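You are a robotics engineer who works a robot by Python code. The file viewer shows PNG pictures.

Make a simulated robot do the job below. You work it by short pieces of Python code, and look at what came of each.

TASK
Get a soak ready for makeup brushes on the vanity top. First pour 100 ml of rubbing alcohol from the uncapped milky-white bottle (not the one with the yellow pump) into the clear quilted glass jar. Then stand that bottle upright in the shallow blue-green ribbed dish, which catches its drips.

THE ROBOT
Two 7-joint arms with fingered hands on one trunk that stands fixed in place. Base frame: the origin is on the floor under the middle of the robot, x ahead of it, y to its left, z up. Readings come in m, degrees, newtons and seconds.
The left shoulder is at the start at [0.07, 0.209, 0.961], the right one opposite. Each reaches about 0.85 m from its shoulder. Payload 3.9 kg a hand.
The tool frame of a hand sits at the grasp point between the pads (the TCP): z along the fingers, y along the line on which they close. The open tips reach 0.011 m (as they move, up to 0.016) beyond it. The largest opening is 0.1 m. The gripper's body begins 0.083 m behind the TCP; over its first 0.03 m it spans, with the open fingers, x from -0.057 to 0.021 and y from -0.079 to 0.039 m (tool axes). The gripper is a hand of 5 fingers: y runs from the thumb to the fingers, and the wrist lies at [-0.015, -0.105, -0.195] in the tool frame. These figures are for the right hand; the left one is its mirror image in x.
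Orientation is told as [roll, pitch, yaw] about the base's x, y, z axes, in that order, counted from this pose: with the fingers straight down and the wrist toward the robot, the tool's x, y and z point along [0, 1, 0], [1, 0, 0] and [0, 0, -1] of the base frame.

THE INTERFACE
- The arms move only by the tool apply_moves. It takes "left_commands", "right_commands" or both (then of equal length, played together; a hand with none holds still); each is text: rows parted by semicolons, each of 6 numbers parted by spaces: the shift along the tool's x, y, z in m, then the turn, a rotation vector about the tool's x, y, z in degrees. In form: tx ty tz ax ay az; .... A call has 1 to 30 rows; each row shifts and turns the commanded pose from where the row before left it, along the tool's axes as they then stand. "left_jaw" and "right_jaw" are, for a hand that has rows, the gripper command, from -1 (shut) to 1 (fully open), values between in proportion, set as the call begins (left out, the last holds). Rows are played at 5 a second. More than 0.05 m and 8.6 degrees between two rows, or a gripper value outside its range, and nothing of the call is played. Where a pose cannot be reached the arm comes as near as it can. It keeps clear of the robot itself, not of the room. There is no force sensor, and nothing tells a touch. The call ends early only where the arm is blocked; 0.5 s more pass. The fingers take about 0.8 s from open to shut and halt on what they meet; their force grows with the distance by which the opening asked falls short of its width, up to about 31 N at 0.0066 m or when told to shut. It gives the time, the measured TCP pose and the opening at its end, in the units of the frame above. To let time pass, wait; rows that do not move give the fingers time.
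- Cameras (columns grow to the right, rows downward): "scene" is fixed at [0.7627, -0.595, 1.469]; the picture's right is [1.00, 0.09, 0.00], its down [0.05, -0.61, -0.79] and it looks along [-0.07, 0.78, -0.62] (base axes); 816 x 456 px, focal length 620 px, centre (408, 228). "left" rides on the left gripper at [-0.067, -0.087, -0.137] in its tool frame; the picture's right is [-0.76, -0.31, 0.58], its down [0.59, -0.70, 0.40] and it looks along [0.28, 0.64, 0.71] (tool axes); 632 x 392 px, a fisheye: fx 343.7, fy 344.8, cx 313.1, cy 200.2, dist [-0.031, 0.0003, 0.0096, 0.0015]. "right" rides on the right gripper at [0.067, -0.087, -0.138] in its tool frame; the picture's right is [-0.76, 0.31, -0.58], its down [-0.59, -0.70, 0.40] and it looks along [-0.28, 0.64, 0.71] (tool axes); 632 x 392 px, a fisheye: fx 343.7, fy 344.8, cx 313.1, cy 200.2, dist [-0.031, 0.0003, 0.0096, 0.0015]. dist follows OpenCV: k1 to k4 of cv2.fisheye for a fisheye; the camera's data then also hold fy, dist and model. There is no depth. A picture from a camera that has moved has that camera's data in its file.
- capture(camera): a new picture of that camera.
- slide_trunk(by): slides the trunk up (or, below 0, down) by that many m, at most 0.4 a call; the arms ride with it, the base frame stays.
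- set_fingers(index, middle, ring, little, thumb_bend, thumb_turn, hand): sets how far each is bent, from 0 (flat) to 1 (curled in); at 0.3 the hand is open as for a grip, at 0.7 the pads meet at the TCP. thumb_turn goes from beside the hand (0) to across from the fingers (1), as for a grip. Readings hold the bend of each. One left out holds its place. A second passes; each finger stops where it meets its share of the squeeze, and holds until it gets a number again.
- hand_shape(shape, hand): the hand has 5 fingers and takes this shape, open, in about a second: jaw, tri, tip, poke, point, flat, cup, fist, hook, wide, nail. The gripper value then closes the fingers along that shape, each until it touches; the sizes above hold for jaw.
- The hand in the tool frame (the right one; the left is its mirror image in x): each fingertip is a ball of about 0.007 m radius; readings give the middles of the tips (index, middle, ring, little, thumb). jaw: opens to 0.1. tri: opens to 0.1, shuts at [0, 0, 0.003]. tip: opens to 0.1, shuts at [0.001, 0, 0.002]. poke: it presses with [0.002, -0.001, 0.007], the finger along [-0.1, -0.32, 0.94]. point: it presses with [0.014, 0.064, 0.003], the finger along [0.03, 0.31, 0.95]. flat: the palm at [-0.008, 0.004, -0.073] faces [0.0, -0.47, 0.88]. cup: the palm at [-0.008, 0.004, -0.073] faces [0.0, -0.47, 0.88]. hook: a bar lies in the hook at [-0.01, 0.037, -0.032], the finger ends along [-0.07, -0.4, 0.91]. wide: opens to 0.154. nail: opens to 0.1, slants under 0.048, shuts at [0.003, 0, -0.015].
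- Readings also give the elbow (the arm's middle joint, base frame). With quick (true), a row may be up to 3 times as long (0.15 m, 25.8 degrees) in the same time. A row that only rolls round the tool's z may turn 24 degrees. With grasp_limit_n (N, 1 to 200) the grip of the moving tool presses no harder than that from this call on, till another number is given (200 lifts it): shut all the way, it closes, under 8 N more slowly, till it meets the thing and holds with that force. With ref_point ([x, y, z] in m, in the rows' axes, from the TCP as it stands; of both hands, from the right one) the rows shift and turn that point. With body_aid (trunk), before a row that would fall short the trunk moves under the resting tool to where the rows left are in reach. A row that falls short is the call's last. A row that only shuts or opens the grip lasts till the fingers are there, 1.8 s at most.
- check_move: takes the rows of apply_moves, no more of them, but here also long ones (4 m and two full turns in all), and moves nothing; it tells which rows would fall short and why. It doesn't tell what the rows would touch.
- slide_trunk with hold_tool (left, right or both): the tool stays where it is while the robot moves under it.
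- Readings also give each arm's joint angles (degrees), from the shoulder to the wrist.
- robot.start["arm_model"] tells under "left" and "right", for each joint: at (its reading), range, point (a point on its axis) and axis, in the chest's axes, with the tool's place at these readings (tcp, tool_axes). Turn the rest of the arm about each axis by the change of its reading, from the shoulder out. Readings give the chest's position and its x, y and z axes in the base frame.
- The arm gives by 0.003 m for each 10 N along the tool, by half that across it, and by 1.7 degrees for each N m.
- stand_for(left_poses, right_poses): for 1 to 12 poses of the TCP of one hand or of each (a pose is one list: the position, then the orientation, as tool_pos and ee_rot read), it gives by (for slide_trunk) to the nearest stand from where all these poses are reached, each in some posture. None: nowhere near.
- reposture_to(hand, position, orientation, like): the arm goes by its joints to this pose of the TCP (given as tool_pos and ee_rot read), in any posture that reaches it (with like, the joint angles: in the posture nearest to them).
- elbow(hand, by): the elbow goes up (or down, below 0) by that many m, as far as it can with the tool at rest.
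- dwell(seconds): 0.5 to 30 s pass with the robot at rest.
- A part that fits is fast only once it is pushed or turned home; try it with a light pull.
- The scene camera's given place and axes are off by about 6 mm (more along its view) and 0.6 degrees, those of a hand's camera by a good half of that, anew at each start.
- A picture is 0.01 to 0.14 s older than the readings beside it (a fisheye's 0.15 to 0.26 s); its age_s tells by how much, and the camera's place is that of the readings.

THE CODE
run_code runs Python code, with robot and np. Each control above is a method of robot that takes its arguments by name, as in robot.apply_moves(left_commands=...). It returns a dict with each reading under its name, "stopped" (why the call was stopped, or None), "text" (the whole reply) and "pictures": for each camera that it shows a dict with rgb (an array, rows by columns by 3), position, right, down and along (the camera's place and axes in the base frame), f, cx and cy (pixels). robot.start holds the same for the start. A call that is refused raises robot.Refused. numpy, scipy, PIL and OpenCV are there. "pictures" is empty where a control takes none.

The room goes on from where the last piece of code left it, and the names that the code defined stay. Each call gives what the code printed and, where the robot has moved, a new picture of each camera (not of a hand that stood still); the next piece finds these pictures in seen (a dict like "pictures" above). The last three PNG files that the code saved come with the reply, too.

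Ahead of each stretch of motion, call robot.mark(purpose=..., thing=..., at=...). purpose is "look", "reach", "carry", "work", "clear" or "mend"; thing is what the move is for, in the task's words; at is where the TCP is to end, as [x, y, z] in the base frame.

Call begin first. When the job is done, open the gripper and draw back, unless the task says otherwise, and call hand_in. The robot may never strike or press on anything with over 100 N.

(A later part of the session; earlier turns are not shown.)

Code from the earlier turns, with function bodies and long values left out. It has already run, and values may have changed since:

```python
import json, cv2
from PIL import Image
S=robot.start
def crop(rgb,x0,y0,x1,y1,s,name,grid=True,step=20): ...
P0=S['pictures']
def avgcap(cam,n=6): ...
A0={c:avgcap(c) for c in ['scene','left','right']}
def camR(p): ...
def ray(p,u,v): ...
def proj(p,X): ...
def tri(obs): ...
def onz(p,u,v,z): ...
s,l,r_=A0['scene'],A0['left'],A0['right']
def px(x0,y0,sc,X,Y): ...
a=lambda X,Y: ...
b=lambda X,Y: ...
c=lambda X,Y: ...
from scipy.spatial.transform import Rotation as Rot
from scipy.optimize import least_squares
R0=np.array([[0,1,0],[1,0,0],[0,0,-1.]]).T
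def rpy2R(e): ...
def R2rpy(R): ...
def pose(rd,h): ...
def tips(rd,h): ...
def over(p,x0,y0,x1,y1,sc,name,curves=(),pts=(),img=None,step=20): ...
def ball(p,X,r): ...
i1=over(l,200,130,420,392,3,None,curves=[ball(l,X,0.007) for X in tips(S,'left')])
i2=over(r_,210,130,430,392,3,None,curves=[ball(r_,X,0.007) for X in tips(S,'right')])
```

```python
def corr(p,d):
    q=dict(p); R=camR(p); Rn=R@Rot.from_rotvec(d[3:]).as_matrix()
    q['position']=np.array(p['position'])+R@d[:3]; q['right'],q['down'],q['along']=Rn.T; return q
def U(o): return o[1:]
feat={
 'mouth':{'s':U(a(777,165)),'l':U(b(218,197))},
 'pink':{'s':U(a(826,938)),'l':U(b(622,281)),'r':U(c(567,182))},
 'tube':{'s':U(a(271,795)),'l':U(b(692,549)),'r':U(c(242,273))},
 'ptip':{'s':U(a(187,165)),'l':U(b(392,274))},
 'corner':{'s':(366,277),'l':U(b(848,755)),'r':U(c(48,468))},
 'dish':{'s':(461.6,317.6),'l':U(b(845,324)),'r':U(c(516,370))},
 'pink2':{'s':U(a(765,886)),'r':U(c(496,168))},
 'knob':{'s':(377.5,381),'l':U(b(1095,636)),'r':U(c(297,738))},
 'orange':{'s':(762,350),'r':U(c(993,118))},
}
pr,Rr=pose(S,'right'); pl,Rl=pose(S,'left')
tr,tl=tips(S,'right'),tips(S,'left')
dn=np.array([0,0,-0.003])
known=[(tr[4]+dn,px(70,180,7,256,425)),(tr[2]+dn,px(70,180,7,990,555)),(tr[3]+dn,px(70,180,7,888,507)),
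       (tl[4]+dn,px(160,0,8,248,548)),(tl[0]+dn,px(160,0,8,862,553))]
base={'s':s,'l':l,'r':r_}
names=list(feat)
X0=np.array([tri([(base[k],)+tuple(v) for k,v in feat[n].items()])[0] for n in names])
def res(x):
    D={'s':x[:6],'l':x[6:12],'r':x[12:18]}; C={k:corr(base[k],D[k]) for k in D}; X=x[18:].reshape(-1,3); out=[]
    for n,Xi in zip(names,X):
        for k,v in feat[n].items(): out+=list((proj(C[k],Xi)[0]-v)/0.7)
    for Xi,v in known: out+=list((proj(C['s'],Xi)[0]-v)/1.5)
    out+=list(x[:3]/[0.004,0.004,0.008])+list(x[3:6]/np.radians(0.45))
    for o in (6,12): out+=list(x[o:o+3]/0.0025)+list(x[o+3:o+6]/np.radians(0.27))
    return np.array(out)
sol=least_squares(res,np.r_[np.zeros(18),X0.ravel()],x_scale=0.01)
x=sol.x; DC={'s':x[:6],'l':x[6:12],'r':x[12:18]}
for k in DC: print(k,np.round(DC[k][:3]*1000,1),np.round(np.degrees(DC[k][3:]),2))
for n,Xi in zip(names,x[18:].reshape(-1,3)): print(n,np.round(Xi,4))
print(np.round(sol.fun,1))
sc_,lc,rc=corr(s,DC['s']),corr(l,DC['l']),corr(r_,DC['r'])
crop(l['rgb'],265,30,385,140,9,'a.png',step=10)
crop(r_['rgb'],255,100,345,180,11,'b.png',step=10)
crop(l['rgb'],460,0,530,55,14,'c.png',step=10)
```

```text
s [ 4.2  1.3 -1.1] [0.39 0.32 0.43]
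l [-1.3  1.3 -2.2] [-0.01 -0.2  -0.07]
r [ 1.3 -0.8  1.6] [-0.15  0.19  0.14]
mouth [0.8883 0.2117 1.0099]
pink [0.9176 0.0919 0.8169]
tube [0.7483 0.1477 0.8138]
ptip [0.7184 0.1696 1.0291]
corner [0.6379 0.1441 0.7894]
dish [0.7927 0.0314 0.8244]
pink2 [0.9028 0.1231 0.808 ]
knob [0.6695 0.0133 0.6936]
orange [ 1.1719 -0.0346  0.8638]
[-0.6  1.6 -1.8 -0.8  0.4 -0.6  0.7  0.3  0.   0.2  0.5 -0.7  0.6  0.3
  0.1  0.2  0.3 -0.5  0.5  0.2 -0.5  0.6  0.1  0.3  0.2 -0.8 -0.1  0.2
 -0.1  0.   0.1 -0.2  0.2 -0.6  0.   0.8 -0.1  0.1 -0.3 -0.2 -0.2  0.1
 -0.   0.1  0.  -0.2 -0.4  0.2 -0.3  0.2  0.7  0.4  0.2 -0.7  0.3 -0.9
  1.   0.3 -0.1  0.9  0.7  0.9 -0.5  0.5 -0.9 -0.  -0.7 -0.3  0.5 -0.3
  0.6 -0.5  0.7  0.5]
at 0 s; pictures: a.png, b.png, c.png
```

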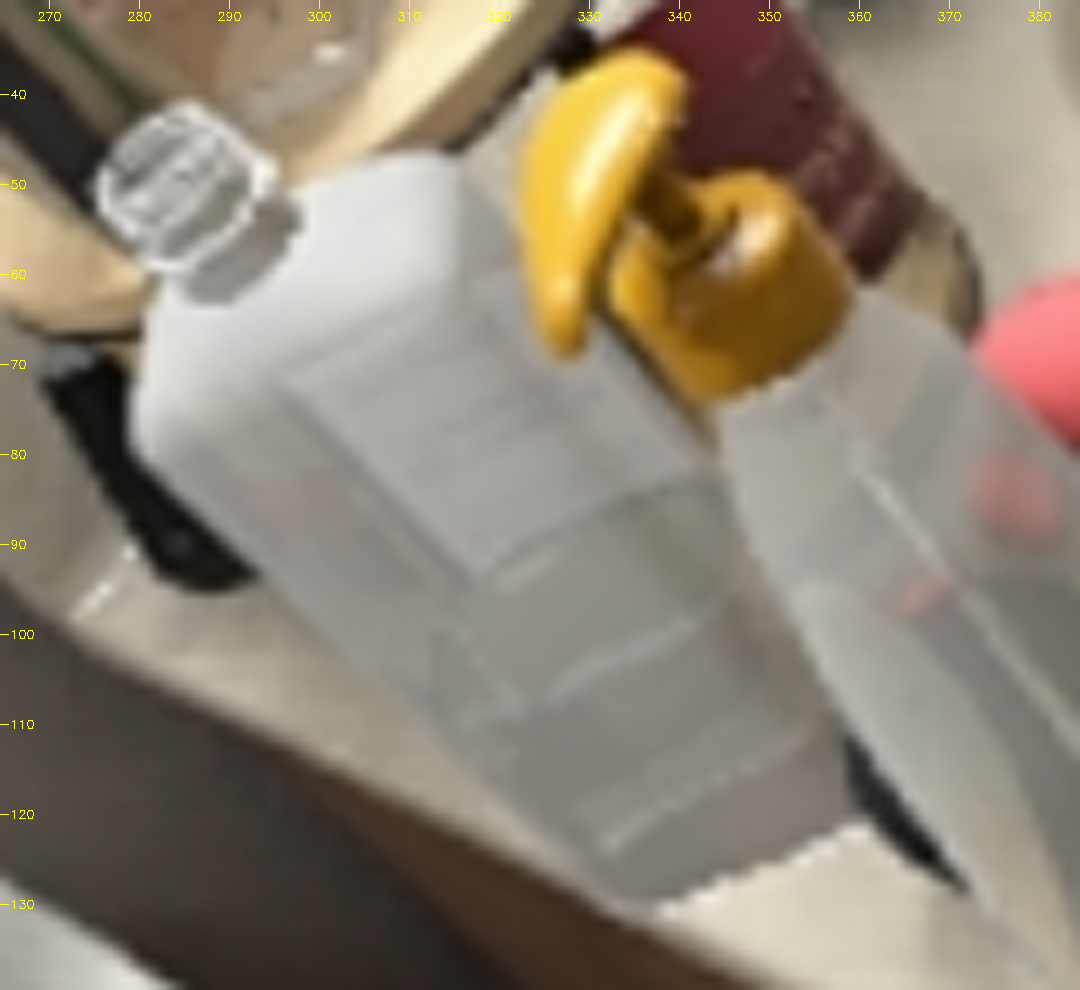

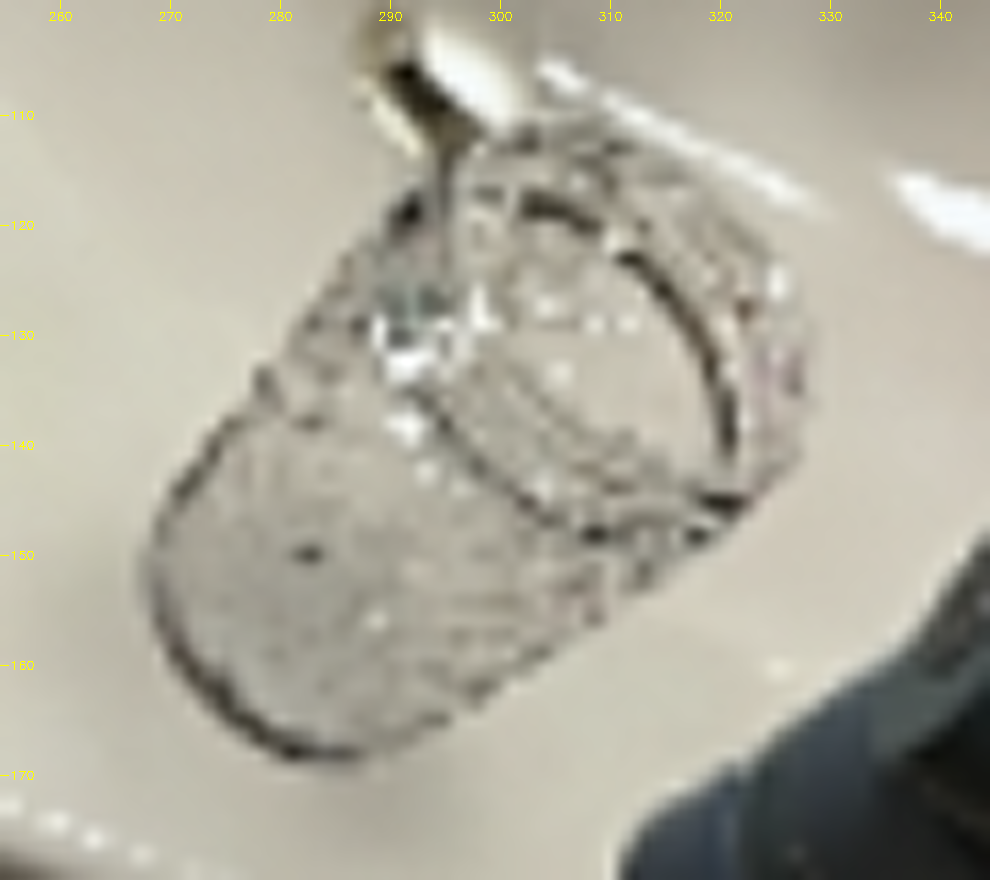

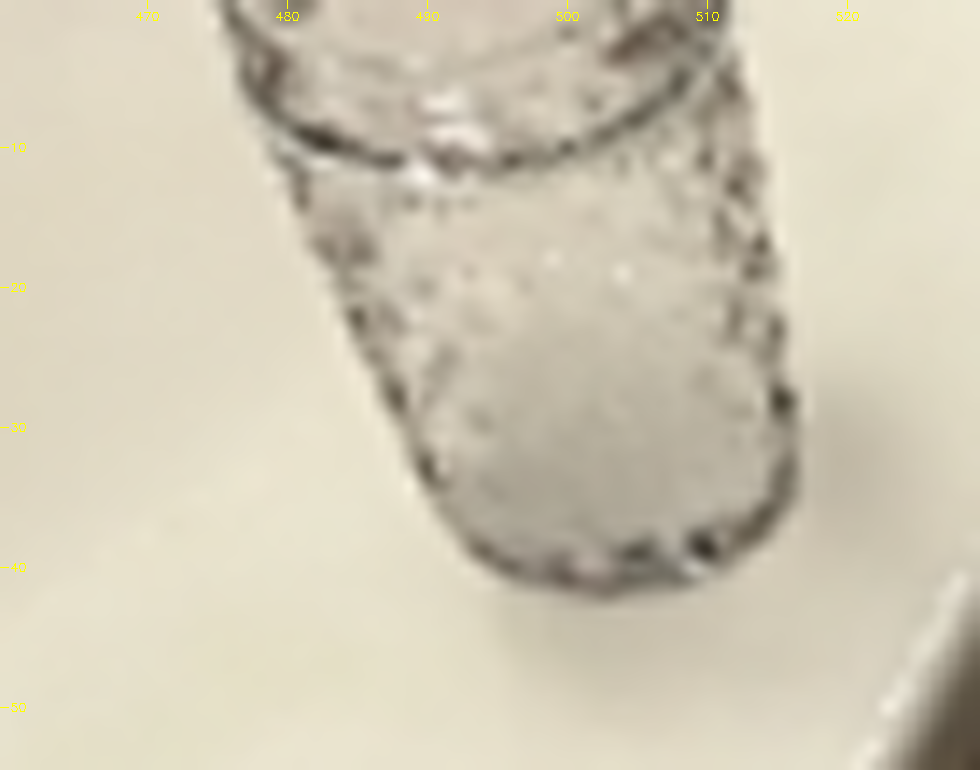

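```python
from scipy.spatial import ConvexHull
def rrect(a_,b_,rc_,n=10):
    P=[]
    for k,(sx,sy) in enumerate([(1,1),(-1,1),(-1,-1),(1,-1)]):
        t=np.linspace(k*np.pi/2,(k+1)*np.pi/2,n)
        P.append(np.c_[sx*(a_-rc_)+rc_*np.cos(t),sy*(b_-rc_)+rc_*np.sin(t)])
    P=np.vstack(P); return np.vstack([P,P[:1]])
def circ(cx,cy,z,r,n=80):
    t=np.linspace(0,2*np.pi,n); return np.c_[cx+r*np.cos(t),cy+r*np.sin(t),np.full(n,z)]
def ring(cx,cy,yaw,z,a_,b_,rc_):
    P=rrect(a_,b_,rc_); c_,s_=np.cos(yaw),np.sin(yaw)
    return np.c_[cx+c_*P[:,0]-s_*P[:,1],cy+s_*P[:,0]+c_*P[:,1],np.full(len(P),z)]
def hulld(uv,Q):
    h=ConvexHull(uv); return (Q@h.equations[:,:2].T+h.equations[:,2]).max(1)
def polyd(uv,Q):
    A=uv[:-1];B=uv[1:];d=B-A; out=[]
    for q in Q:
        t=np.clip(((q-A)*d).sum(1)/np.maximum((d*d).sum(1),1e-12),0,1); e=q-(A+t[:,None]*d); n=np.linalg.norm(e,axis=1); i=n.argmin()
        out.append(n[i]*np.sign(d[i,0]*e[i,1]-d[i,1]*e[i,0]))
    return np.array(out)
Qs=np.array([px(470,120,7,*p) for p in [(277,385),(263,520),(245,700),(228,870),(588,310),(578,420),(515,800),(497,890),(250,1008),(300,1018),(425,1038),(460,990),(485,930)]])
Ql=np.array([px(265,30,9,*p) for p in [(140,460),(260,585),(400,720),(520,850),(600,895),(665,910),(760,870),(855,828),(470,168),(520,225)]])
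def bres(p):
    cx,cy,yaw,a_,b_,rc_,z0,zs,zm=p
    P=np.vstack([ring(cx,cy,yaw,z0+0.002,a_,b_,rc_),ring(cx,cy,yaw,zs,a_,b_,rc_)])
    return np.r_[hulld(proj(sc_,P),Qs),hulld(proj(lc,P),Ql),proj(sc_,[cx,cy,zm])[0]-px(470,120,7,460,160),0.5*(proj(lc,[cx,cy,zm])[0]-px(265,30,9,165,170)),(zs-0.965)/0.01,(z0-0.792)/0.004,(rc_-0.012)/0.005]
so=least_squares(bres,[0.888,0.21,np.radians(65),0.038,0.028,0.012,0.792,0.965,1.01],x_scale=0.01)
BP=so.x; print(np.round(BP,4),np.degrees(BP[2]),np.round(so.fun,1))
cx,cy,yaw,a_,b_,rc_,z0,zs,zm=BP
cv=[ring(cx,cy,yaw,z,a_,b_,rc_) for z in (z0+0.002,zs)]+[(ring(cx,cy,yaw,z0+0.05,a_-0.001,b_-0.001,rc_),(255,0,0)),circ(cx,cy,zm,0.0135)]
over(sc_,470,120,600,300,7,'a.png',curves=cv)
over(lc,265,30,385,140,9,'b.png',curves=cv)
# dish rim, floor
Qd_s=np.array([px(400,270,6,*p) for p in [(127,290),(170,178),(260,125),(370,111),(490,135),(585,205),(620,295),(580,390),(490,450),(380,468),(260,445),(165,380)]])
Qd_l=np.array([px(230,0,4,*p) for p in [(722,345),(760,270),(860,226),(940,250),(968,300),(935,370),(820,424),(745,398)]])
Qd_r=np.array([px(70,0,4,*p) for p in [(385,345),(420,280),(490,260),(590,295),(647,385),(615,455),(540,480),(440,440)]])
def dres(p): 
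    C=circ(*p); return np.r_[hulld(proj(sc_,C),Qd_s),hulld(proj(lc,C),Qd_l),hulld(proj(rc,C),Qd_r)]
sd=least_squares(dres,[0.79,0.03,0.825,0.058],x_scale=0.01); DISH=sd.x; print('dish rim',DISH,np.round(sd.fun,1))
Qf_s=np.array([px(400,270,6,*p) for p in [(180,355),(215,280),(290,238),(370,228),(460,252),(530,310),(552,370)]])
Qf_l=np.array([px(230,0,4,*p) for p in [(770,365),(800,315),(870,286),(925,297),(948,330)]])
Qf_r=np.array([px(70,0,4,*p) for p in [(403,370),(435,335),(490,324),(560,355),(595,420)]])
def fres(p): 
    C=circ(*p); return np.r_[hulld(proj(sc_,C),Qf_s),hulld(proj(lc,C),Qf_l),hulld(proj(rc,C),Qf_r)]
sf=least_squares(fres,[0.79,0.03,0.795,0.045],x_scale=0.01); print('dish floor',sf.x,np.round(sf.fun,1))
Qj_s=np.array([px(400,270,6,*p) for p in [(369,730),(400,655),(470,605),(540,594),(630,615),(700,675),(722,750),(690,830),(620,872),(545,880),(450,850),(390,795)]])
Qb_r=np.array([px(255,100,11,*p) for p in [(142,570),(165,490),(160,650),(240,735),(330,768),(420,745),(540,670),(650,585),(260,370),(340,270)]])
Qb_l=np.array([px(460,0,14,*p) for p in [(275,160),(345,320),(420,480),(490,570),(600,598),(720,575),(795,490),(790,370),(755,160)]])
Qb_s=np.array([px(400,270,6,*p) for p in [(363,900),(373,1020),(410,1095),(620,1095),(660,1020),(695,900)]])
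Qj_r=np.array([px(255,100,11,*p) for p in [(560,115),(660,150),(760,230),(812,350),(808,440)]])
def jres(p):
    cx,cy,zt,rt,zb,rb,r2=p
    C=circ(cx,cy,zt,rt); B=np.vstack([circ(cx,cy,zb,rb),circ(cx,cy,zt-0.02,r2)])
    return np.r_[hulld(proj(sc_,C),Qj_s),hulld(proj(rc,C),Qj_r),hulld(proj(sc_,B),Qb_s),hulld(proj(rc,B),Qb_r),hulld(proj(lc,B),Qb_l)]
sj=least_squares(jres,[0.82,-0.14,0.89,0.034,0.795,0.03,0.034],x_scale=0.01); JAR=sj.x; print('jar',JAR,np.round(sj.fun,1))
over(sc_,400,270,560,456,6,'c.png',curves=[circ(*DISH),circ(*sf.x),circ(*JAR[:4]),circ(JAR[0],JAR[1],JAR[4],JAR[5])])
```

```text
[0.8905 0.2129 1.2511 0.039  0.0277 0.0121 0.8003 0.9658 1.0107] 71.68194466123524 [ 0.4  0.2 -0.2 -0.6 -0.9  0.3  0.3 -0.  -0.1 -0.5 -0.3  0.3  0.5 -0.1
  0.1  0.1  1.3 -1.3 -0.4 -0.1 -0.   0.2  0.4  0.7  0.4 -0.6 -0.3  0.1
  2.1  0. ]
dish rim [0.79266927 0.03136684 0.82810661 0.0583221 ] [ 0.2  0.1 -0.  -0.1  0.3  0.2  0.1 -0.4  0.1  0.4  0.8  0.9 -0.1  0.
  0.1 -0.6  0.  -0.7  0.3 -0.2 -0.3 -0.3  0.2  0.5 -0.  -1.2  0.1 -0.5]
dish floor [0.79289273 0.0309546  0.80178767 0.04430038] [ 0.9  0.  -0.4 -0.3 -0.5 -0.5 -0.   0.6  0.4 -0.1 -0.2 -0.9 -0.1 -0.2
  0.5  0.5  0.2]
jar [ 0.8240441  -0.14725527  0.8922805   0.03322983  0.80000816  0.02819465
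  0.03418789] [ 0.3 -1.2 -0.8 -0.4  0.1  0.1 -0.3 -0.3 -0.1  0.2  0.3  0.6  0.3  0.6
  1.3  0.6  0.2  0.5 -0.   0.2 -0.9  0.2 -0.3 -0.1  0.6  0.1 -0.4 -0.7
 -0.1  0.4 -0.4  0.4  0.1 -0.1  0.2  0.1  0.3  0.5  0.7 -0.2 -0.2 -0.2]
at 0 s; pictures: a.png, b.png, c.png
```

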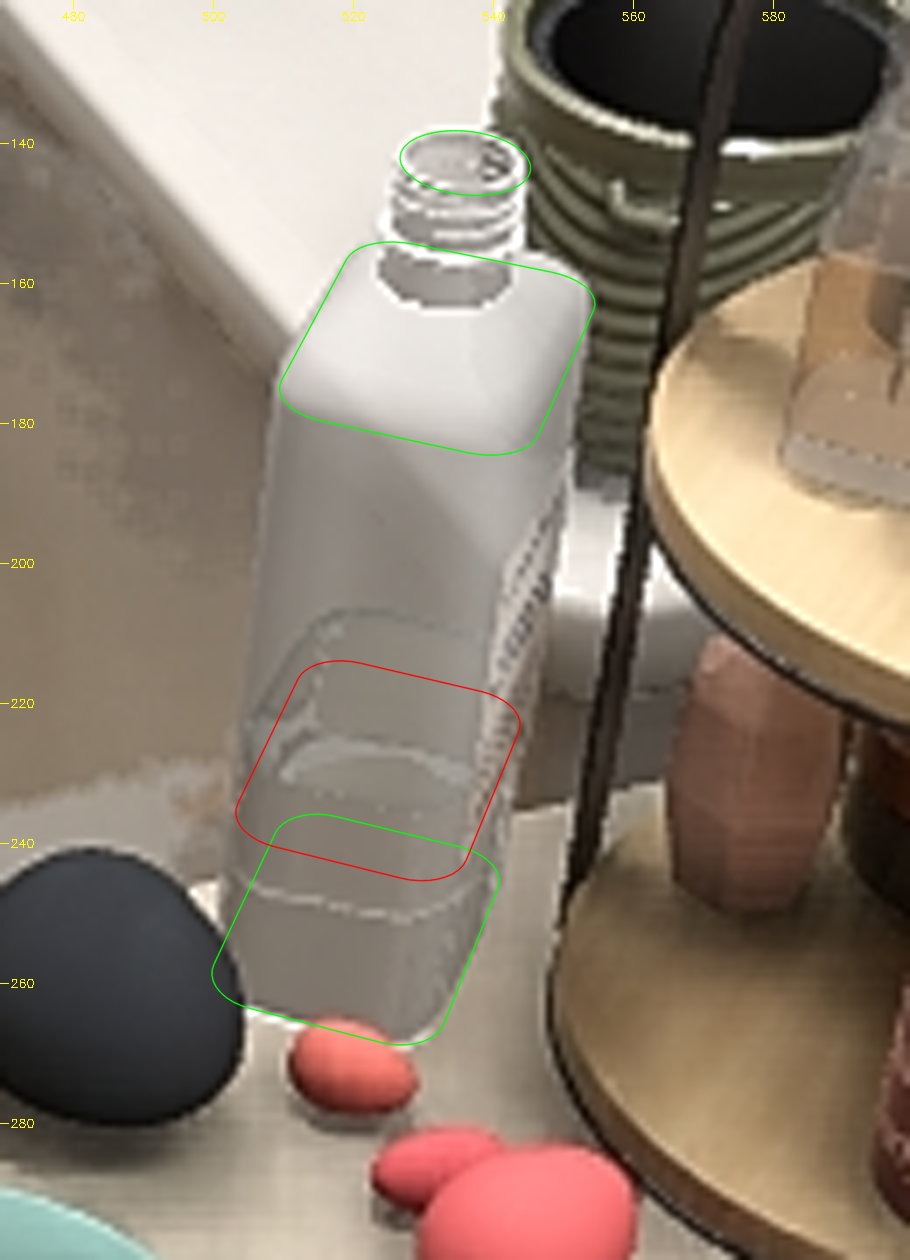

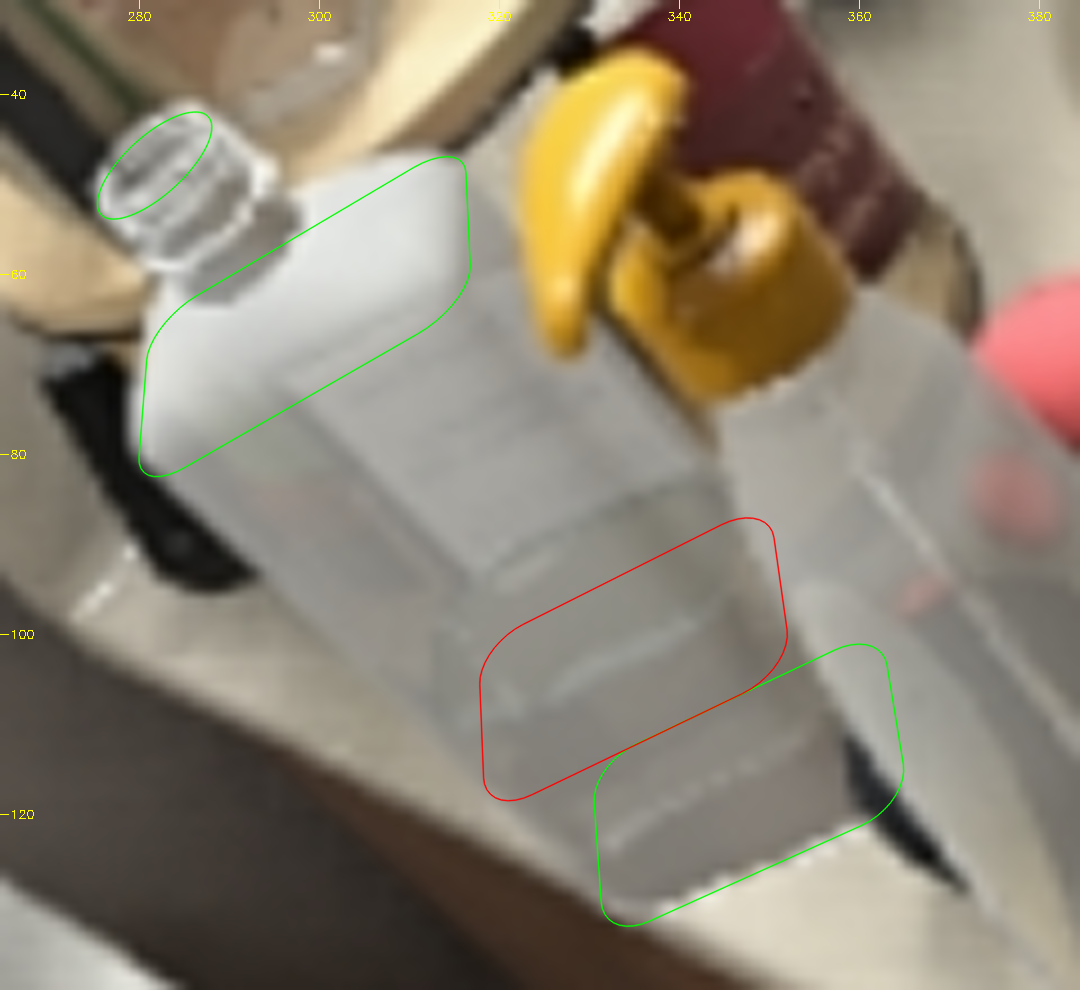

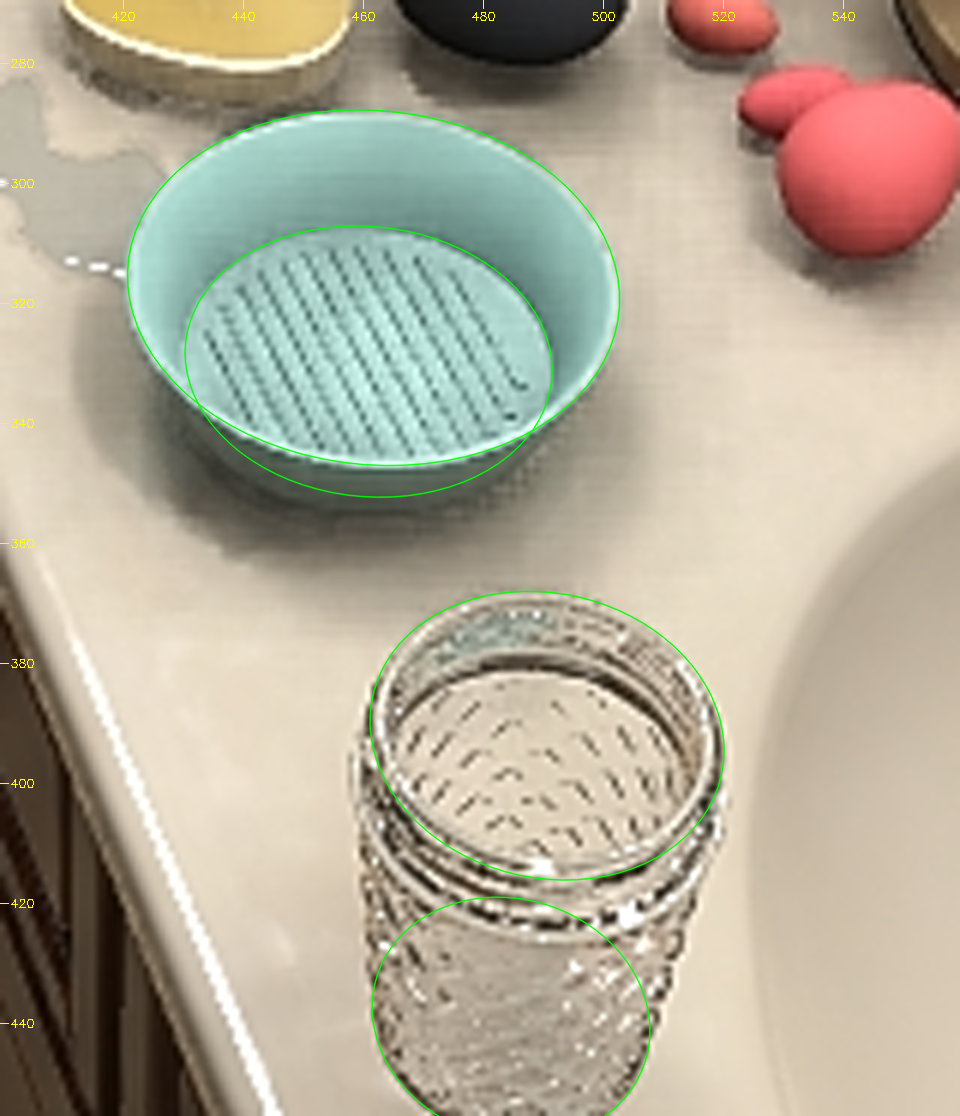

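```python
def ell(cx,cy,z,a1,b1,yw,n=60):
    t=np.linspace(0,2*np.pi,n); x_,y_=a1*np.cos(t),b1*np.sin(t)
    return np.c_[cx+np.cos(yw)*x_-np.sin(yw)*y_,cy+np.sin(yw)*x_+np.cos(yw)*y_,np.full(n,z)]
Qp_s=np.array([px(380,110,5,*p) for p in [(150,785),(185,745),(250,733),(330,748),(392,800),(370,845),(300,860),(210,845)]])
Qp_l=np.array([px(230,0,4,*p) for p in [(628,550),(650,495),(695,476),(740,500),(760,555),(735,612),(685,630),(645,605)]])
Qp_r=np.array([px(70,0,4,*p) for p in [(153,285),(190,240),(260,220),(310,235),(329,270),(295,315),(220,334),(170,320)]])
def pres(p):
    C=ell(*p); return np.r_[hulld(proj(sc_,C),Qp_s),hulld(proj(lc,C),Qp_l),hulld(proj(rc,C),Qp_r)]
sp=least_squares(pres,[0.748,0.148,0.815,0.038,0.028,-0.3],x_scale=0.01); PUMP=sp.x; print('pump',PUMP,np.degrees(PUMP[5]),np.round(sp.fun,1))
print('pump head',tri([(sc_,)+U(a(290,180)),(lc,)+px(265,30,9,600,140)]))
print('collar',tri([(sc_,)+U(a(283,300)),(lc,)+px(265,30,9,735,285)]))
# tray tiers
Qt=np.array([px(520,50,4,*p) for p in [(172,520),(200,590),(290,660),(420,700),(540,702),(650,668),(708,600),(200,465),(440,418),(690,540)]])
Qt_l=np.array([px(230,0,4,*p) for p in [(120,205),(150,245),(300,185),(380,115),(415,50),(410,10)]])
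Qlow=np.array([px(520,50,4,*p) for p in [(115,855),(150,950),(260,1020),(400,1046),(520,1025),(590,970),(150,760)]])
Qlow_r=np.array([px(70,0,4,*p) for p in [(445,100),(520,138),(620,153),(685,128)]])
def tres(p):
    C=circ(p[0],p[1],p[2],p[3]); L=circ(p[0],p[1],0.802,p[3]+0.002)
    return np.r_[hulld(proj(sc_,C),Qt),hulld(proj(sc_,L),Qlow),hulld(proj(rc,L),Qlow_r)]
st=least_squares(tres,[1.03,0.13,0.96,0.09],x_scale=0.01); TRAY=st.x; print('tray',TRAY,np.round(st.fun,1))
for nm,uv in [('strap left base',px(520,50,4,128,790)),('strap right base',px(520,50,4,592,985))]: print(nm,onz(sc_,*uv,0.81))
print('black sponge',onz(sc_,484,261,0.826), 'edges',[np.round(onz(sc_,*uv,0.797),3) for uv in [(366,277),(400,362),(437,455),(410,268),(498,247),(552,234)]])
print('left edges',[np.round(onz(lc,*px(230,0,4,*uv),0.797),3) for uv in [(848,755),(640,635),(430,528),(180,410)]])
# arm model
AM=S['arm_model']['left']; q0=np.array(AM['at']); JP=np.array(AM['point']); JA=np.array(AM['axis']); JA/=np.linalg.norm(JA,axis=1)[:,None]; JR=np.array(AM['range'])
T0R=np.array(AM['tool_axes']).T; T0p=np.array(AM['tcp'])
def fk(q,chest=np.array([0,0,0.9608])):
    R=np.eye(3);t=np.zeros(3);pts=[]
    for i in range(7):
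        pts.append(R@JP[i]+t+chest)
        Ri=Rot.from_rotvec(JA[i]*np.radians(q[i]-q0[i])).as_matrix()
        t=R@(JP[i]-Ri@JP[i])+t; R=R@Ri
    return R@T0p+t+chest,R@T0R,np.array(pts)
for e in (2,10,20,30,40):
    q=q0.copy(); q[3]=e; P=fk(q)[2]; print(e,np.linalg.norm(P[5]-P[1]))
print('wrist in tool',T0R.T@(JP[5]-T0p),T0R.T@(JP[6]-T0p),T0R.T@JA[6])
# right hand overlay for sizes
ax=np.array([0,0.6,0.8]); W=np.array([-0.015,-0.105,-0.195])
def tcirc(p,R,cen,axis,r):
    u=np.cross(axis,[1,0,0.]); u/=np.linalg.norm(u); v=np.cross(axis,u); t=np.linspace(0,2*np.pi,50)[:,None]
    return p+(cen+r*(np.cos(t)*u+np.sin(t)*v))@R.T
over(sc_,0,0,280,300,4,'a.png',curves=[tcirc(pr,Rr,W+ax*d,ax,r) for d,r in [(0.03,0.04),(0.055,0.04),(0.09,0.035)]]+[(ball(sc_,pr+Rr@W,0.05),(255,0,0)),(ball(sc_,pr+Rr@np.array([0.067,-0.087,-0.138]),0.015),(255,0,255))])
pc=[ell(PUMP[0],PUMP[1],z,PUMP[3]*k,PUMP[4]*k,PUMP[5]) for z,k in [(0.815,1),(0.88,1.05),(0.95,0.85)]]
over(sc_,380,50,730,340,3,'b.png',curves=pc+[circ(*TRAY),circ(TRAY[0],TRAY[1],0.802,TRAY[3])])
```

```text
pump [ 0.74863688  0.14784435  0.812813    0.0407101   0.02951368 -0.2407977 ] -13.796691710359324 [-0.2 -0.4 -0.1 -0.3 -1.1 -0.4 -0.1  0.4  0.5  0.8  0.4 -0.5 -0.2 -0.2
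  0.2  0.1  0.2 -0.3  0.3  0.2  0.3  0.3  0.2  0.3]
pump head (array([0.74748773, 0.14862361, 1.03621253]), [array([-0.3,  0.6]), array([-0.7, -0.3])])
collar (array([0.74749874, 0.14605353, 1.00085398]), [array([ 0.4, -0.6]), array([0.6, 0.3])])
tray [1.02668592 0.18160992 0.96164751 0.09446724] [-0.7  0.1  1.3  1.  -0.3 -1.8  0.  -0.9  0.4  0.8 -2.1  1.2  1.1  0.
 -0.4  0.4  1.7  0.5  0.3 -0.1 -0.6]
strap left base [0.94145301 0.22007044 0.81      ]
strap right base [1.10504731 0.11552826 0.81      ]
black sponge [0.82694623 0.15683395 0.826     ] edges [array([0.64 , 0.137, 0.797]), array([ 0.71 , -0.033,  0.797]), array([ 0.767, -0.172,  0.797]), array([0.709, 0.164, 0.797]), array([0.854, 0.229, 0.797]), array([0.949, 0.272, 0.797])]
left edges [array([0.634, 0.144, 0.797]), array([0.742, 0.188, 0.797]), array([0.879, 0.247, 0.797]), array([1.125, 0.354, 0.797])]
2 0.6260533560736312
10 0.6279138667505618
20 0.6259636931902381
30 0.6192784400391652
40 0.6079099365523434
wrist in tool [ 0.01491688 -0.10515869 -0.19497159] [ 0.01495811 -0.07213808 -0.15109395] [ 2.15188876e-05 -6.01795601e-01 -7.98674984e-01]
at 0 s; pictures: a.png, b.png
```

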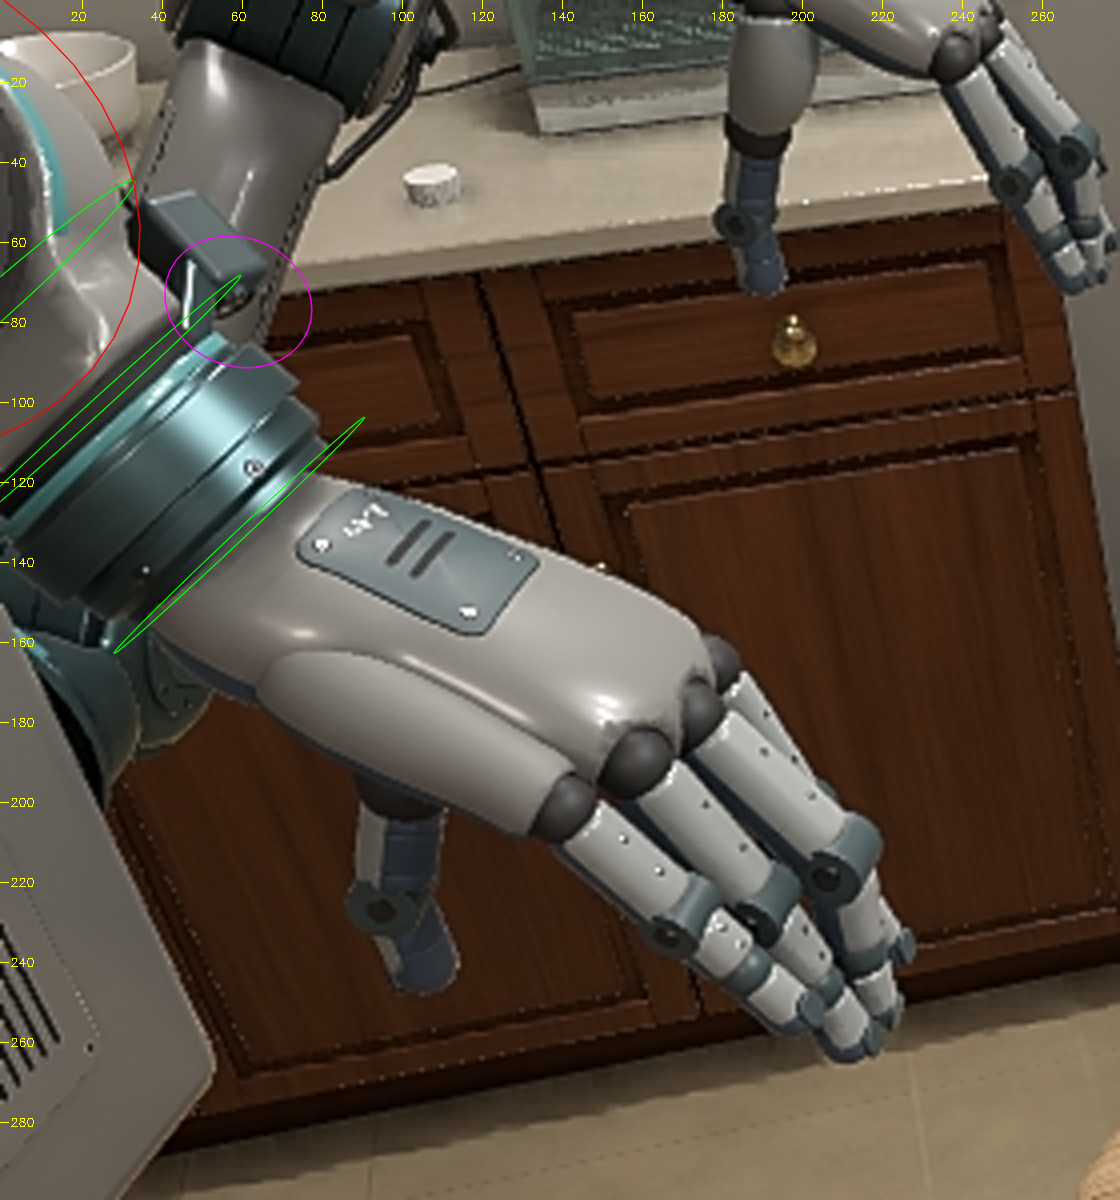

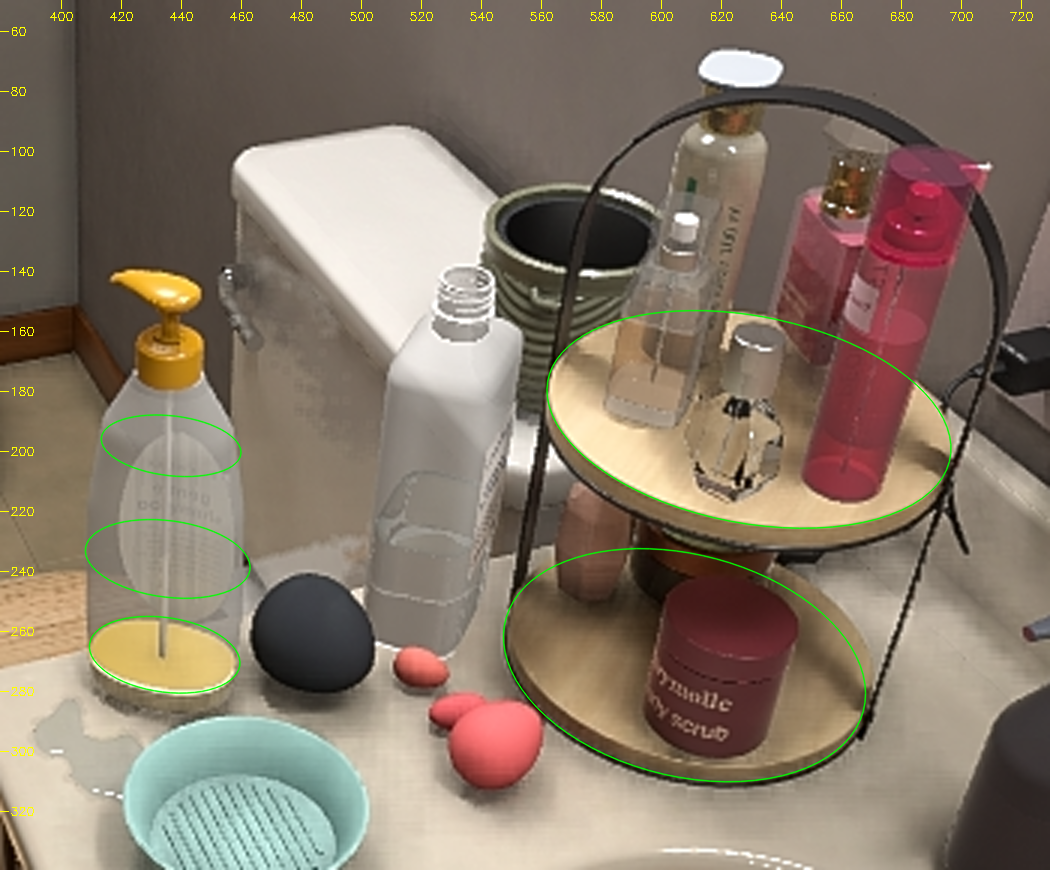

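```python
from scipy.spatial.transform import Slerp, RotationSpline
from scipy.interpolate import CubicSpline, PchipInterpolator
def side(phi):
    f=np.radians(phi); z=np.array([np.cos(f),np.sin(f),0]); x=np.array([0,0,-1.]); return np.array([x,np.cross(z,x),z]).T
def rows_of(p,R,poses):
    out=[]
    for P,Q in poses:
        out.append(np.r_[R.T@(P-p),np.degrees(Rot.from_matrix(R.T@Q).as_rotvec())]); p,R=P,Q
    return np.array(out)
def txt(rows): return '; '.join(' '.join('%.5f'%v for v in r) for r in rows)
def stat(rows): return len(rows),round(np.linalg.norm(rows[:,:3],axis=1).max(),4),round(np.linalg.norm(rows[:,3:],axis=1).max(),2)
# left hand as spheres (tool frame)
def seg(a0,a1,r0,r1,n=5): return [np.r_[np.array(a0)*(1-t)+np.array(a1)*t,r0*(1-t)+r1*t] for t in np.linspace(0,1,n)]
def handsph(w=0.1):
    h=w/2+0.007; H=[np.r_[0.015,-0.105,-0.195,0.052]]
    H+=seg([0.015,-0.085,-0.168],[0.015,-0.052,-0.125],0.034,0.034)
    for x_ in (-0.004,0.018,0.042): H+=seg([x_,-0.045,-0.115],[x_,0.022,-0.082],0.02,0.016)
    for x_,dz in ((-0.006,0),(0.011,0.004),(0.028,0),(0.045,-0.021)):
        H+=seg([x_,0.022,-0.078],[x_,h-0.002,-0.04+dz/2],0.012,0.012)+seg([x_,h-0.002,-0.04+dz/2],[x_,h,0.003+dz],0.011,0.009)
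    H+=seg([-0.003,-0.055,-0.1],[0,-h,-0.05],0.02,0.014)+seg([0,-h-0.002,-0.05],[0,-h,0.005],0.012,0.009)
    H+=[np.r_[-0.067,-0.092,-0.147,0.022]]
    return np.array(H)
def cylpts(cx,cy,zs,a1,b1,yw): return np.vstack([ell(cx,cy,z,a1,b1,yw,48) for z in zs])
OBS={'pump':np.vstack([cylpts(PUMP[0],PUMP[1],np.arange(0.8,0.955,0.005),0.043,0.031,PUMP[5]),cylpts(PUMP[0],PUMP[1],np.arange(0.955,0.985,0.005),0.035,0.027,PUMP[5]),cylpts(PUMP[0],PUMP[1],np.arange(0.985,1.046,0.005),0.018,0.018,0),np.linspace([0.748,0.148,1.04],[0.715,0.172,1.031],10)]),
 'tray':np.vstack([circ(TRAY[0],TRAY[1],z,TRAY[3]+0.002,150) for z in (0.8,0.81,0.95,0.962)]+[np.linspace([0.94+dx,0.222+dy,0.8],[0.94+dx,0.222+dy,1.06],50) for dx,dy in((-0.003,-0.007),(0.003,0.007))]+[cylpts(TRAY[0],TRAY[1],np.arange(0.96,1.16,0.01),0.08,0.08,0)]),
 'sponge':np.vstack([circ(0.827,0.157,0.826+0.032*np.sin(t),0.034*np.cos(t),24) for t in np.linspace(-0.5,1.5,8)]),
 'pink':np.vstack([circ(0.9176,0.092,0.817+0.022*np.sin(t),0.024*np.cos(t),24) for t in np.linspace(-0.5,1.5,8)]),
 'dish':circ(*DISH,120),'jar':np.vstack([circ(JAR[0],JAR[1],z,0.0345) for z in np.linspace(0.8,0.893,20)])}
e1=np.array([0.395,-0.919,0]); e2=np.array([0.919,0.395,0]); C0=np.array([0.634,0.142,0.797])
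OBS['counter']=np.array([C0+e1*u+e2*v for u in np.arange(0,0.6,0.008) for v in np.arange(0,0.4,0.008)])
from scipy.spatial import cKDTree
KD={k:cKDTree(v) for k,v in OBS.items()}
def clear(p,R,H):
    Pw=p+H[:,:3]@R.T; return {k:float((KD[k].query(Pw)[0]-H[:,3]).min()) for k in KD}
def pathclear(poses,H):
    cs=[clear(p,R,H) for p,R in poses]; return {k:(round(min(c_[k] for c_ in cs),3),int(np.argmin([c_[k] for c_ in cs]))) for k in KD}
G=np.array([0.8895,0.2125,0.917])
for phi in (-25,-30,-33,-36,-40):
    R=side(phi); print(phi,pathclear([(G-R[:,2]*d,R) for d in np.linspace(0.12,0,13)],handsph()), round(np.linalg.norm(G+R@[0.015,-0.105,-0.195]-[0.07,0.209,0.961]),3))
    print('   lift',pathclear([(G+[0,0,d],R) for d in np.linspace(0,0.2,21)],handsph(0.08))['pump'])
def ease(n,acc=0.3):
    t=(np.arange(2000)+0.5)/2000; v=np.minimum(1,np.minimum(t,1-t)/acc); v=0.5-0.5*np.cos(np.pi*v); c_=np.r_[0,np.cumsum(v)]/v.sum()
    return np.interp(np.arange(1,n+1)/n,np.linspace(0,1,2001),c_)
def bez(Ps,t):
    Ps=[np.array(p,float) for p in Ps]
    while len(Ps)>1: Ps=[(1-t)*u+t*v for u,v in zip(Ps[:-1],Ps[1:])]
    return Ps[0]
Rg=side(-33); PRE=G-Rg[:,2]*0.12
sl=Slerp([0,1],Rot.from_matrix([Rl,Rg]))
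path1=[(bez([pl,[0.56,0.30,1.08],PRE-Rg[:,2]*0.10+[0,0,0.01],PRE],t),sl(min(1,t/0.97)).as_matrix()) for t in ease(24,0.2)]
rows1=rows_of(pl,Rl,path1); print(stat(rows1),pathclear(path1,handsph()))
print(robot.check_move(left_commands=txt(rows1))['text'])
print(robot.check_move(left_commands=txt(np.vstack([rows1,[[0,0,0.04,0,0,0]]*3,[[-0.07,0,0,0,0,0]]*3])))['text'])
```

```text
-25 {'pump': (-0.0, 12), 'tray': (0.031, 12), 'sponge': (0.048, 12), 'pink': (0.098, 12), 'dish': (0.115, 12), 'jar': (0.267, 12), 'counter': (0.06, 12)} 0.601
   lift (-0.002, 5)
-30 {'pump': (0.014, 12), 'tray': (0.026, 12), 'sponge': (0.05, 12), 'pink': (0.1, 12), 'dish': (0.117, 12), 'jar': (0.268, 12), 'counter': (0.063, 12)} 0.601
   lift (0.012, 5)
-33 {'pump': (0.022, 12), 'tray': (0.023, 12), 'sponge': (0.051, 12), 'pink': (0.102, 12), 'dish': (0.117, 12), 'jar': (0.269, 12), 'counter': (0.065, 12)} 0.602
   lift (0.022, 5)
-36 {'pump': (0.03, 12), 'tray': (0.02, 12), 'sponge': (0.052, 12), 'pink': (0.104, 12), 'dish': (0.117, 12), 'jar': (0.27, 12), 'counter': (0.066, 12)} 0.604
   lift (0.03, 0)
-40 {'pump': (0.035, 12), 'tray': (0.016, 12), 'sponge': (0.052, 12), 'pink': (0.107, 12), 'dish': (0.118, 12), 'jar': (0.272, 12), 'counter': (0.066, 12)} 0.607
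   lift (0.04, 0)
(24, np.float64(0.0244), np.float64(5.49)) {'pump': (0.041, 23), 'tray': (0.141, 23), 'sponge': (0.091, 23), 'pink': (0.197, 23), 'dish': (0.157, 23), 'jar': (0.337, 23), 'counter': (0.114, 23)}
every row is in reach
left fingertips at the last pose, as now bent (base frame): [[0.818, 0.323, 0.921], [0.823, 0.322, 0.904], [0.82, 0.326, 0.887], [0.8, 0.334, 0.872], [0.759, 0.227, 0.915]]
every row is in reach
left fingertips at the last pose, as now bent (base frame): [[0.919, 0.258, 1.131], [0.924, 0.257, 1.114], [0.921, 0.26, 1.097], [0.901, 0.268, 1.082], [0.86, 0.161, 1.125]]
at 0 s; pictures: scene
```

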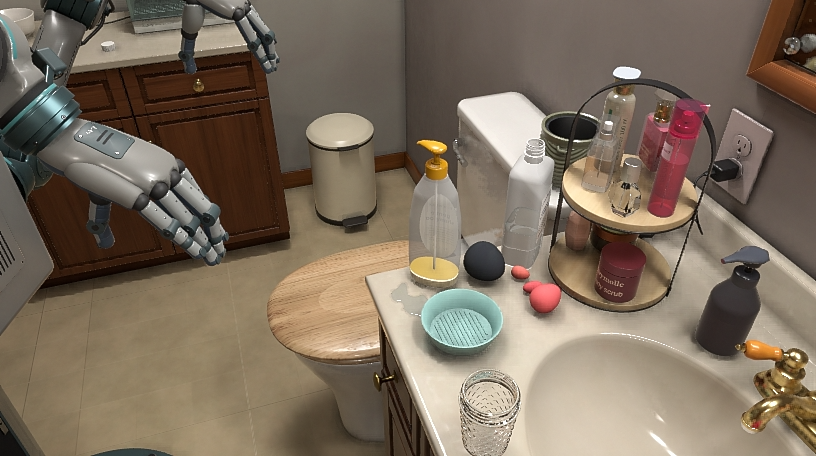

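```python
HB=0.2105 # bottle height
def bottle_in_tool(mis,zg=0.117):
    m=np.radians(mis); l_=np.array([0,np.cos(m),-np.sin(m)]); u=np.array([-1.,0,0]); Rb=np.array([l_,np.cross(u,l_),u]).T
    return np.array([zg,0,0]),Rb   # base centre, axes (long, short, up)
def pourR(az,tilt):
    # bottle axes in base: tips toward azimuth az, along its -long axis
    f=np.radians(az); d=np.array([np.cos(f),np.sin(f),0]); t=np.radians(tilt); up=np.array([0,0,1.])
    u=np.cos(t)*up+np.sin(t)*d; l_=-np.cos(t)*d+np.sin(t)*up
    return np.array([l_,np.cross(u,l_),u]).T
def tool_from_lip(lip,RB,BT):
    pb,Rb=BT; R=RB@Rb.T; base_=lip-RB@np.array([-0.012,0,HB]); return base_-R@pb,R
Rh=handsph()*[-1,1,1,1]; RH=np.c_[pr+Rh[:,:3]@Rr.T,Rh[:,3]]
for mis in (0,15):
  BT=bottle_in_tool(mis)
  for az in (-100,-90,-80):
    lip=np.array([JAR[0],JAR[1],0.912])-0.008*np.array([np.cos(np.radians(az)),np.sin(np.radians(az)),0])
    pp=[tool_from_lip(lip+[0,0,dz],pourR(az,t),BT) for t,dz in [(60,0.04),(80,0.01),(90,0),(100,0)]]
    seq=[(PRE,Rg),(G,Rg),(G+[0,0,0.2],Rg),(np.array([0.83,0.02,1.1]),side(-10))]+pp+[pp[0],(np.array([0.80,0.0,0.99]),side(0)),(np.array([DISH[0],DISH[1],0.92]),side(0))]
    W_=[p+R@[0.015,-0.105,-0.195] for p,R in pp]
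    print(mis,az,[round(np.linalg.norm(w-[0.07,0.209,0.961]),3) for w in W_],np.round(W_[-1],3),pathclear(pp,handsph(0.08)))
    print('   ',robot.check_move(left_commands=txt(rows_of(pl,Rl,seq)))['text'].split('\n')[0])
for phi in (-15,-8,0,5):
    p=np.array([DISH[0],DISH[1],0.92]); R=side(phi)
    print(phi,pathclear([(p-R[:,2]*d,R) for d in np.linspace(0,0.12,13)],handsph()),round(np.linalg.norm(p+R@[0.015,-0.105,-0.195]-[0.07,0.209,0.961]),3))
```

```text
0 -100 [np.float64(0.647), np.float64(0.639), np.float64(0.634), np.float64(0.628)] [0.655 0.016 0.839] {'pump': (0.078, 3), 'tray': (0.152, 0), 'sponge': (0.124, 2), 'pink': (0.133, 0), 'dish': (0.013, 1), 'jar': (0.028, 0), 'counter': (-0.007, 2)}
    left hand would fall short: row 5, 6, 7, 9, 10 (row 5: the arm is stretched; short by 0.067 m and 20.0 degrees; another posture of the arm reaches the last pose; with body_aid the robot looks for a place from which the rows are in reach)
0 -90 [np.float64(0.651), np.float64(0.633), np.float64(0.625), np.float64(0.615)] [ 0.629 -0.016  0.839] {'pump': (0.096, 0), 'tray': (0.168, 0), 'sponge': (0.141, 0), 'pink': (0.142, 2), 'dish': (0.032, 1), 'jar': (0.028, 0), 'counter': (0.024, 2)}
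    left hand would fall short: row 5, 6, 9, 10 (row 5: joint 2 at its end (1 is at the shoulder); short by 0.075 m and 23.0 degrees; another posture of the arm reaches the last pose; with body_aid the robot looks for a place from which the rows are in reach)
0 -80 [np.float64(0.662), np.float64(0.636), np.float64(0.624), np.float64(0.611)] [ 0.609 -0.052  0.839] {'pump': (0.104, 0), 'tray': (0.187, 0), 'sponge': (0.15, 0), 'pink': (0.152, 2), 'dish': (0.042, 1), 'jar': (0.028, 0), 'counter': (0.041, 1)}
    left hand would fall short: row 5, 6, 7, 9, 10, 11 (row 5: joint 2 at its end (1 is at the shoulder); short by 0.111 m and 34.0 degrees; another posture of the arm reaches the last pose; with body_aid the robot looks for a place from which the rows are in reach)
15 -100 [np.float64(0.612), np.float64(0.607), np.float64(0.604), np.float64(0.601)] [0.633 0.01  0.892] {'pump': (0.083, 2), 'tray': (0.144, 0), 'sponge': (0.134, 0), 'pink': (0.13, 0), 'dish': (0.038, 0), 'jar': (0.029, 0), 'counter': (0.039, 1)}
    every row is in reach
15 -90 [np.float64(0.612), np.float64(0.601), np.float64(0.596), np.float64(0.591)] [ 0.609 -0.026  0.892] {'pump': (0.092, 0), 'tray': (0.16, 0), 'sponge': (0.14, 0), 'pink': (0.143, 0), 'dish': (0.044, 1), 'jar': (0.029, 0), 'counter': (0.064, 0)}
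    every row is in reach
15 -80 [np.float64(0.621), np.float64(0.604), np.float64(0.598), np.float64(0.592)] [ 0.591 -0.065  0.892] {'pump': (0.098, 0), 'tray': (0.178, 0), 'sponge': (0.146, 0), 'pink': (0.156, 0), 'dish': (0.043, 1), 'jar': (0.029, 0), 'counter': (0.066, 1)}
    every row is in reach
-15 {'pump': (0.003, 2), 'tray': (0.133, 0), 'sponge': (0.048, 0), 'pink': (0.099, 0), 'dish': (0.037, 0), 'jar': (0.089, 0), 'counter': (0.062, 0)} 0.559
-8 {'pump': (0.011, 2), 'tray': (0.139, 0), 'sponge': (0.052, 0), 'pink': (0.104, 0), 'dish': (0.037, 0), 'jar': (0.087, 0), 'counter': (0.062, 0)} 0.577
0 {'pump': (0.018, 0), 'tray': (0.146, 0), 'sponge': (0.057, 0), 'pink': (0.111, 0), 'dish': (0.037, 0), 'jar': (0.085, 0), 'counter': (0.062, 0)} 0.601
5 {'pump': (0.021, 0), 'tray': (0.15, 0), 'sponge': (0.06, 0), 'pink': (0.115, 0), 'dish': (0.037, 0), 'jar': (0.085, 0), 'counter': (0.062, 0)} 0.618
at 0 s; pictures: scene
```

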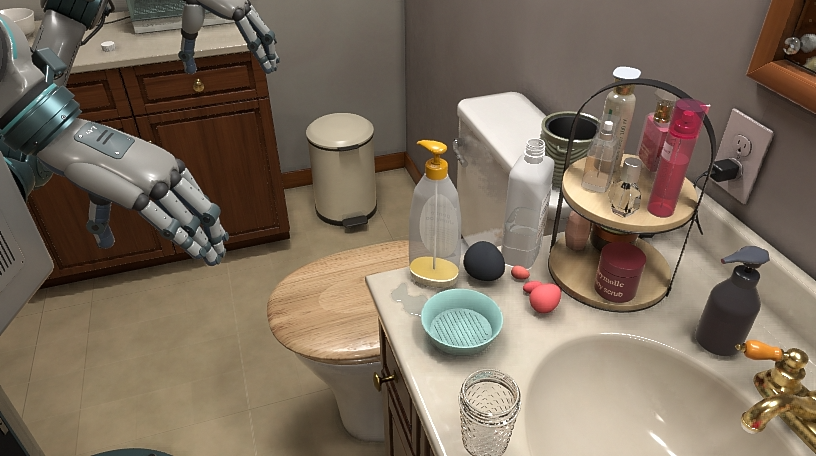

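```python
# camera in tool frame (from the start picture)
camp_t=Rl.T@(np.array(l['position'])-pl); camR_t=Rl.T@camR(l)
def lcam(p,R):
    q=dict(l); q['position']=p+R@camp_t; q['right'],q['down'],q['along']=(R@camR_t).T; return q
def full(t):
    return bez([pl,[0.56,0.30,1.08],PRE-Rg[:,2]*0.10+[0,0,0.01],PRE],t),sl(min(1,t)).as_matrix()
cx,cy,yaw,a_,b_,rc_,z0,zs,zm=BP
ims=[]
for t in (0.7,0.8,0.9,1.0):
    p,R=full(t); q=lcam(p,R); print(t,np.round(p,3),np.round(q['position'],3))
    ims.append(over(q,0,0,632,392,1,None,curves=[ring(cx,cy,yaw,z,a_,b_,rc_) for z in (0.8,0.863,zs)]+[circ(cx,cy,zm,0.0135)]+[(c_,(255,255,0)) for c_ in pc],step=100))
Image.fromarray(np.vstack([np.hstack(ims[:2]),np.hstack(ims[2:])])).save('a.png')
```

```text
0.7 [0.699 0.305 0.958] [0.56  0.303 1.063]
0.8 [0.732 0.3   0.938] [0.584 0.302 1.032]
0.9 [0.762 0.292 0.924] [0.607 0.294 1.005]
1.0 [0.789 0.278 0.917] [0.628 0.279 0.985]
at 0 s; pictures: a.png
```

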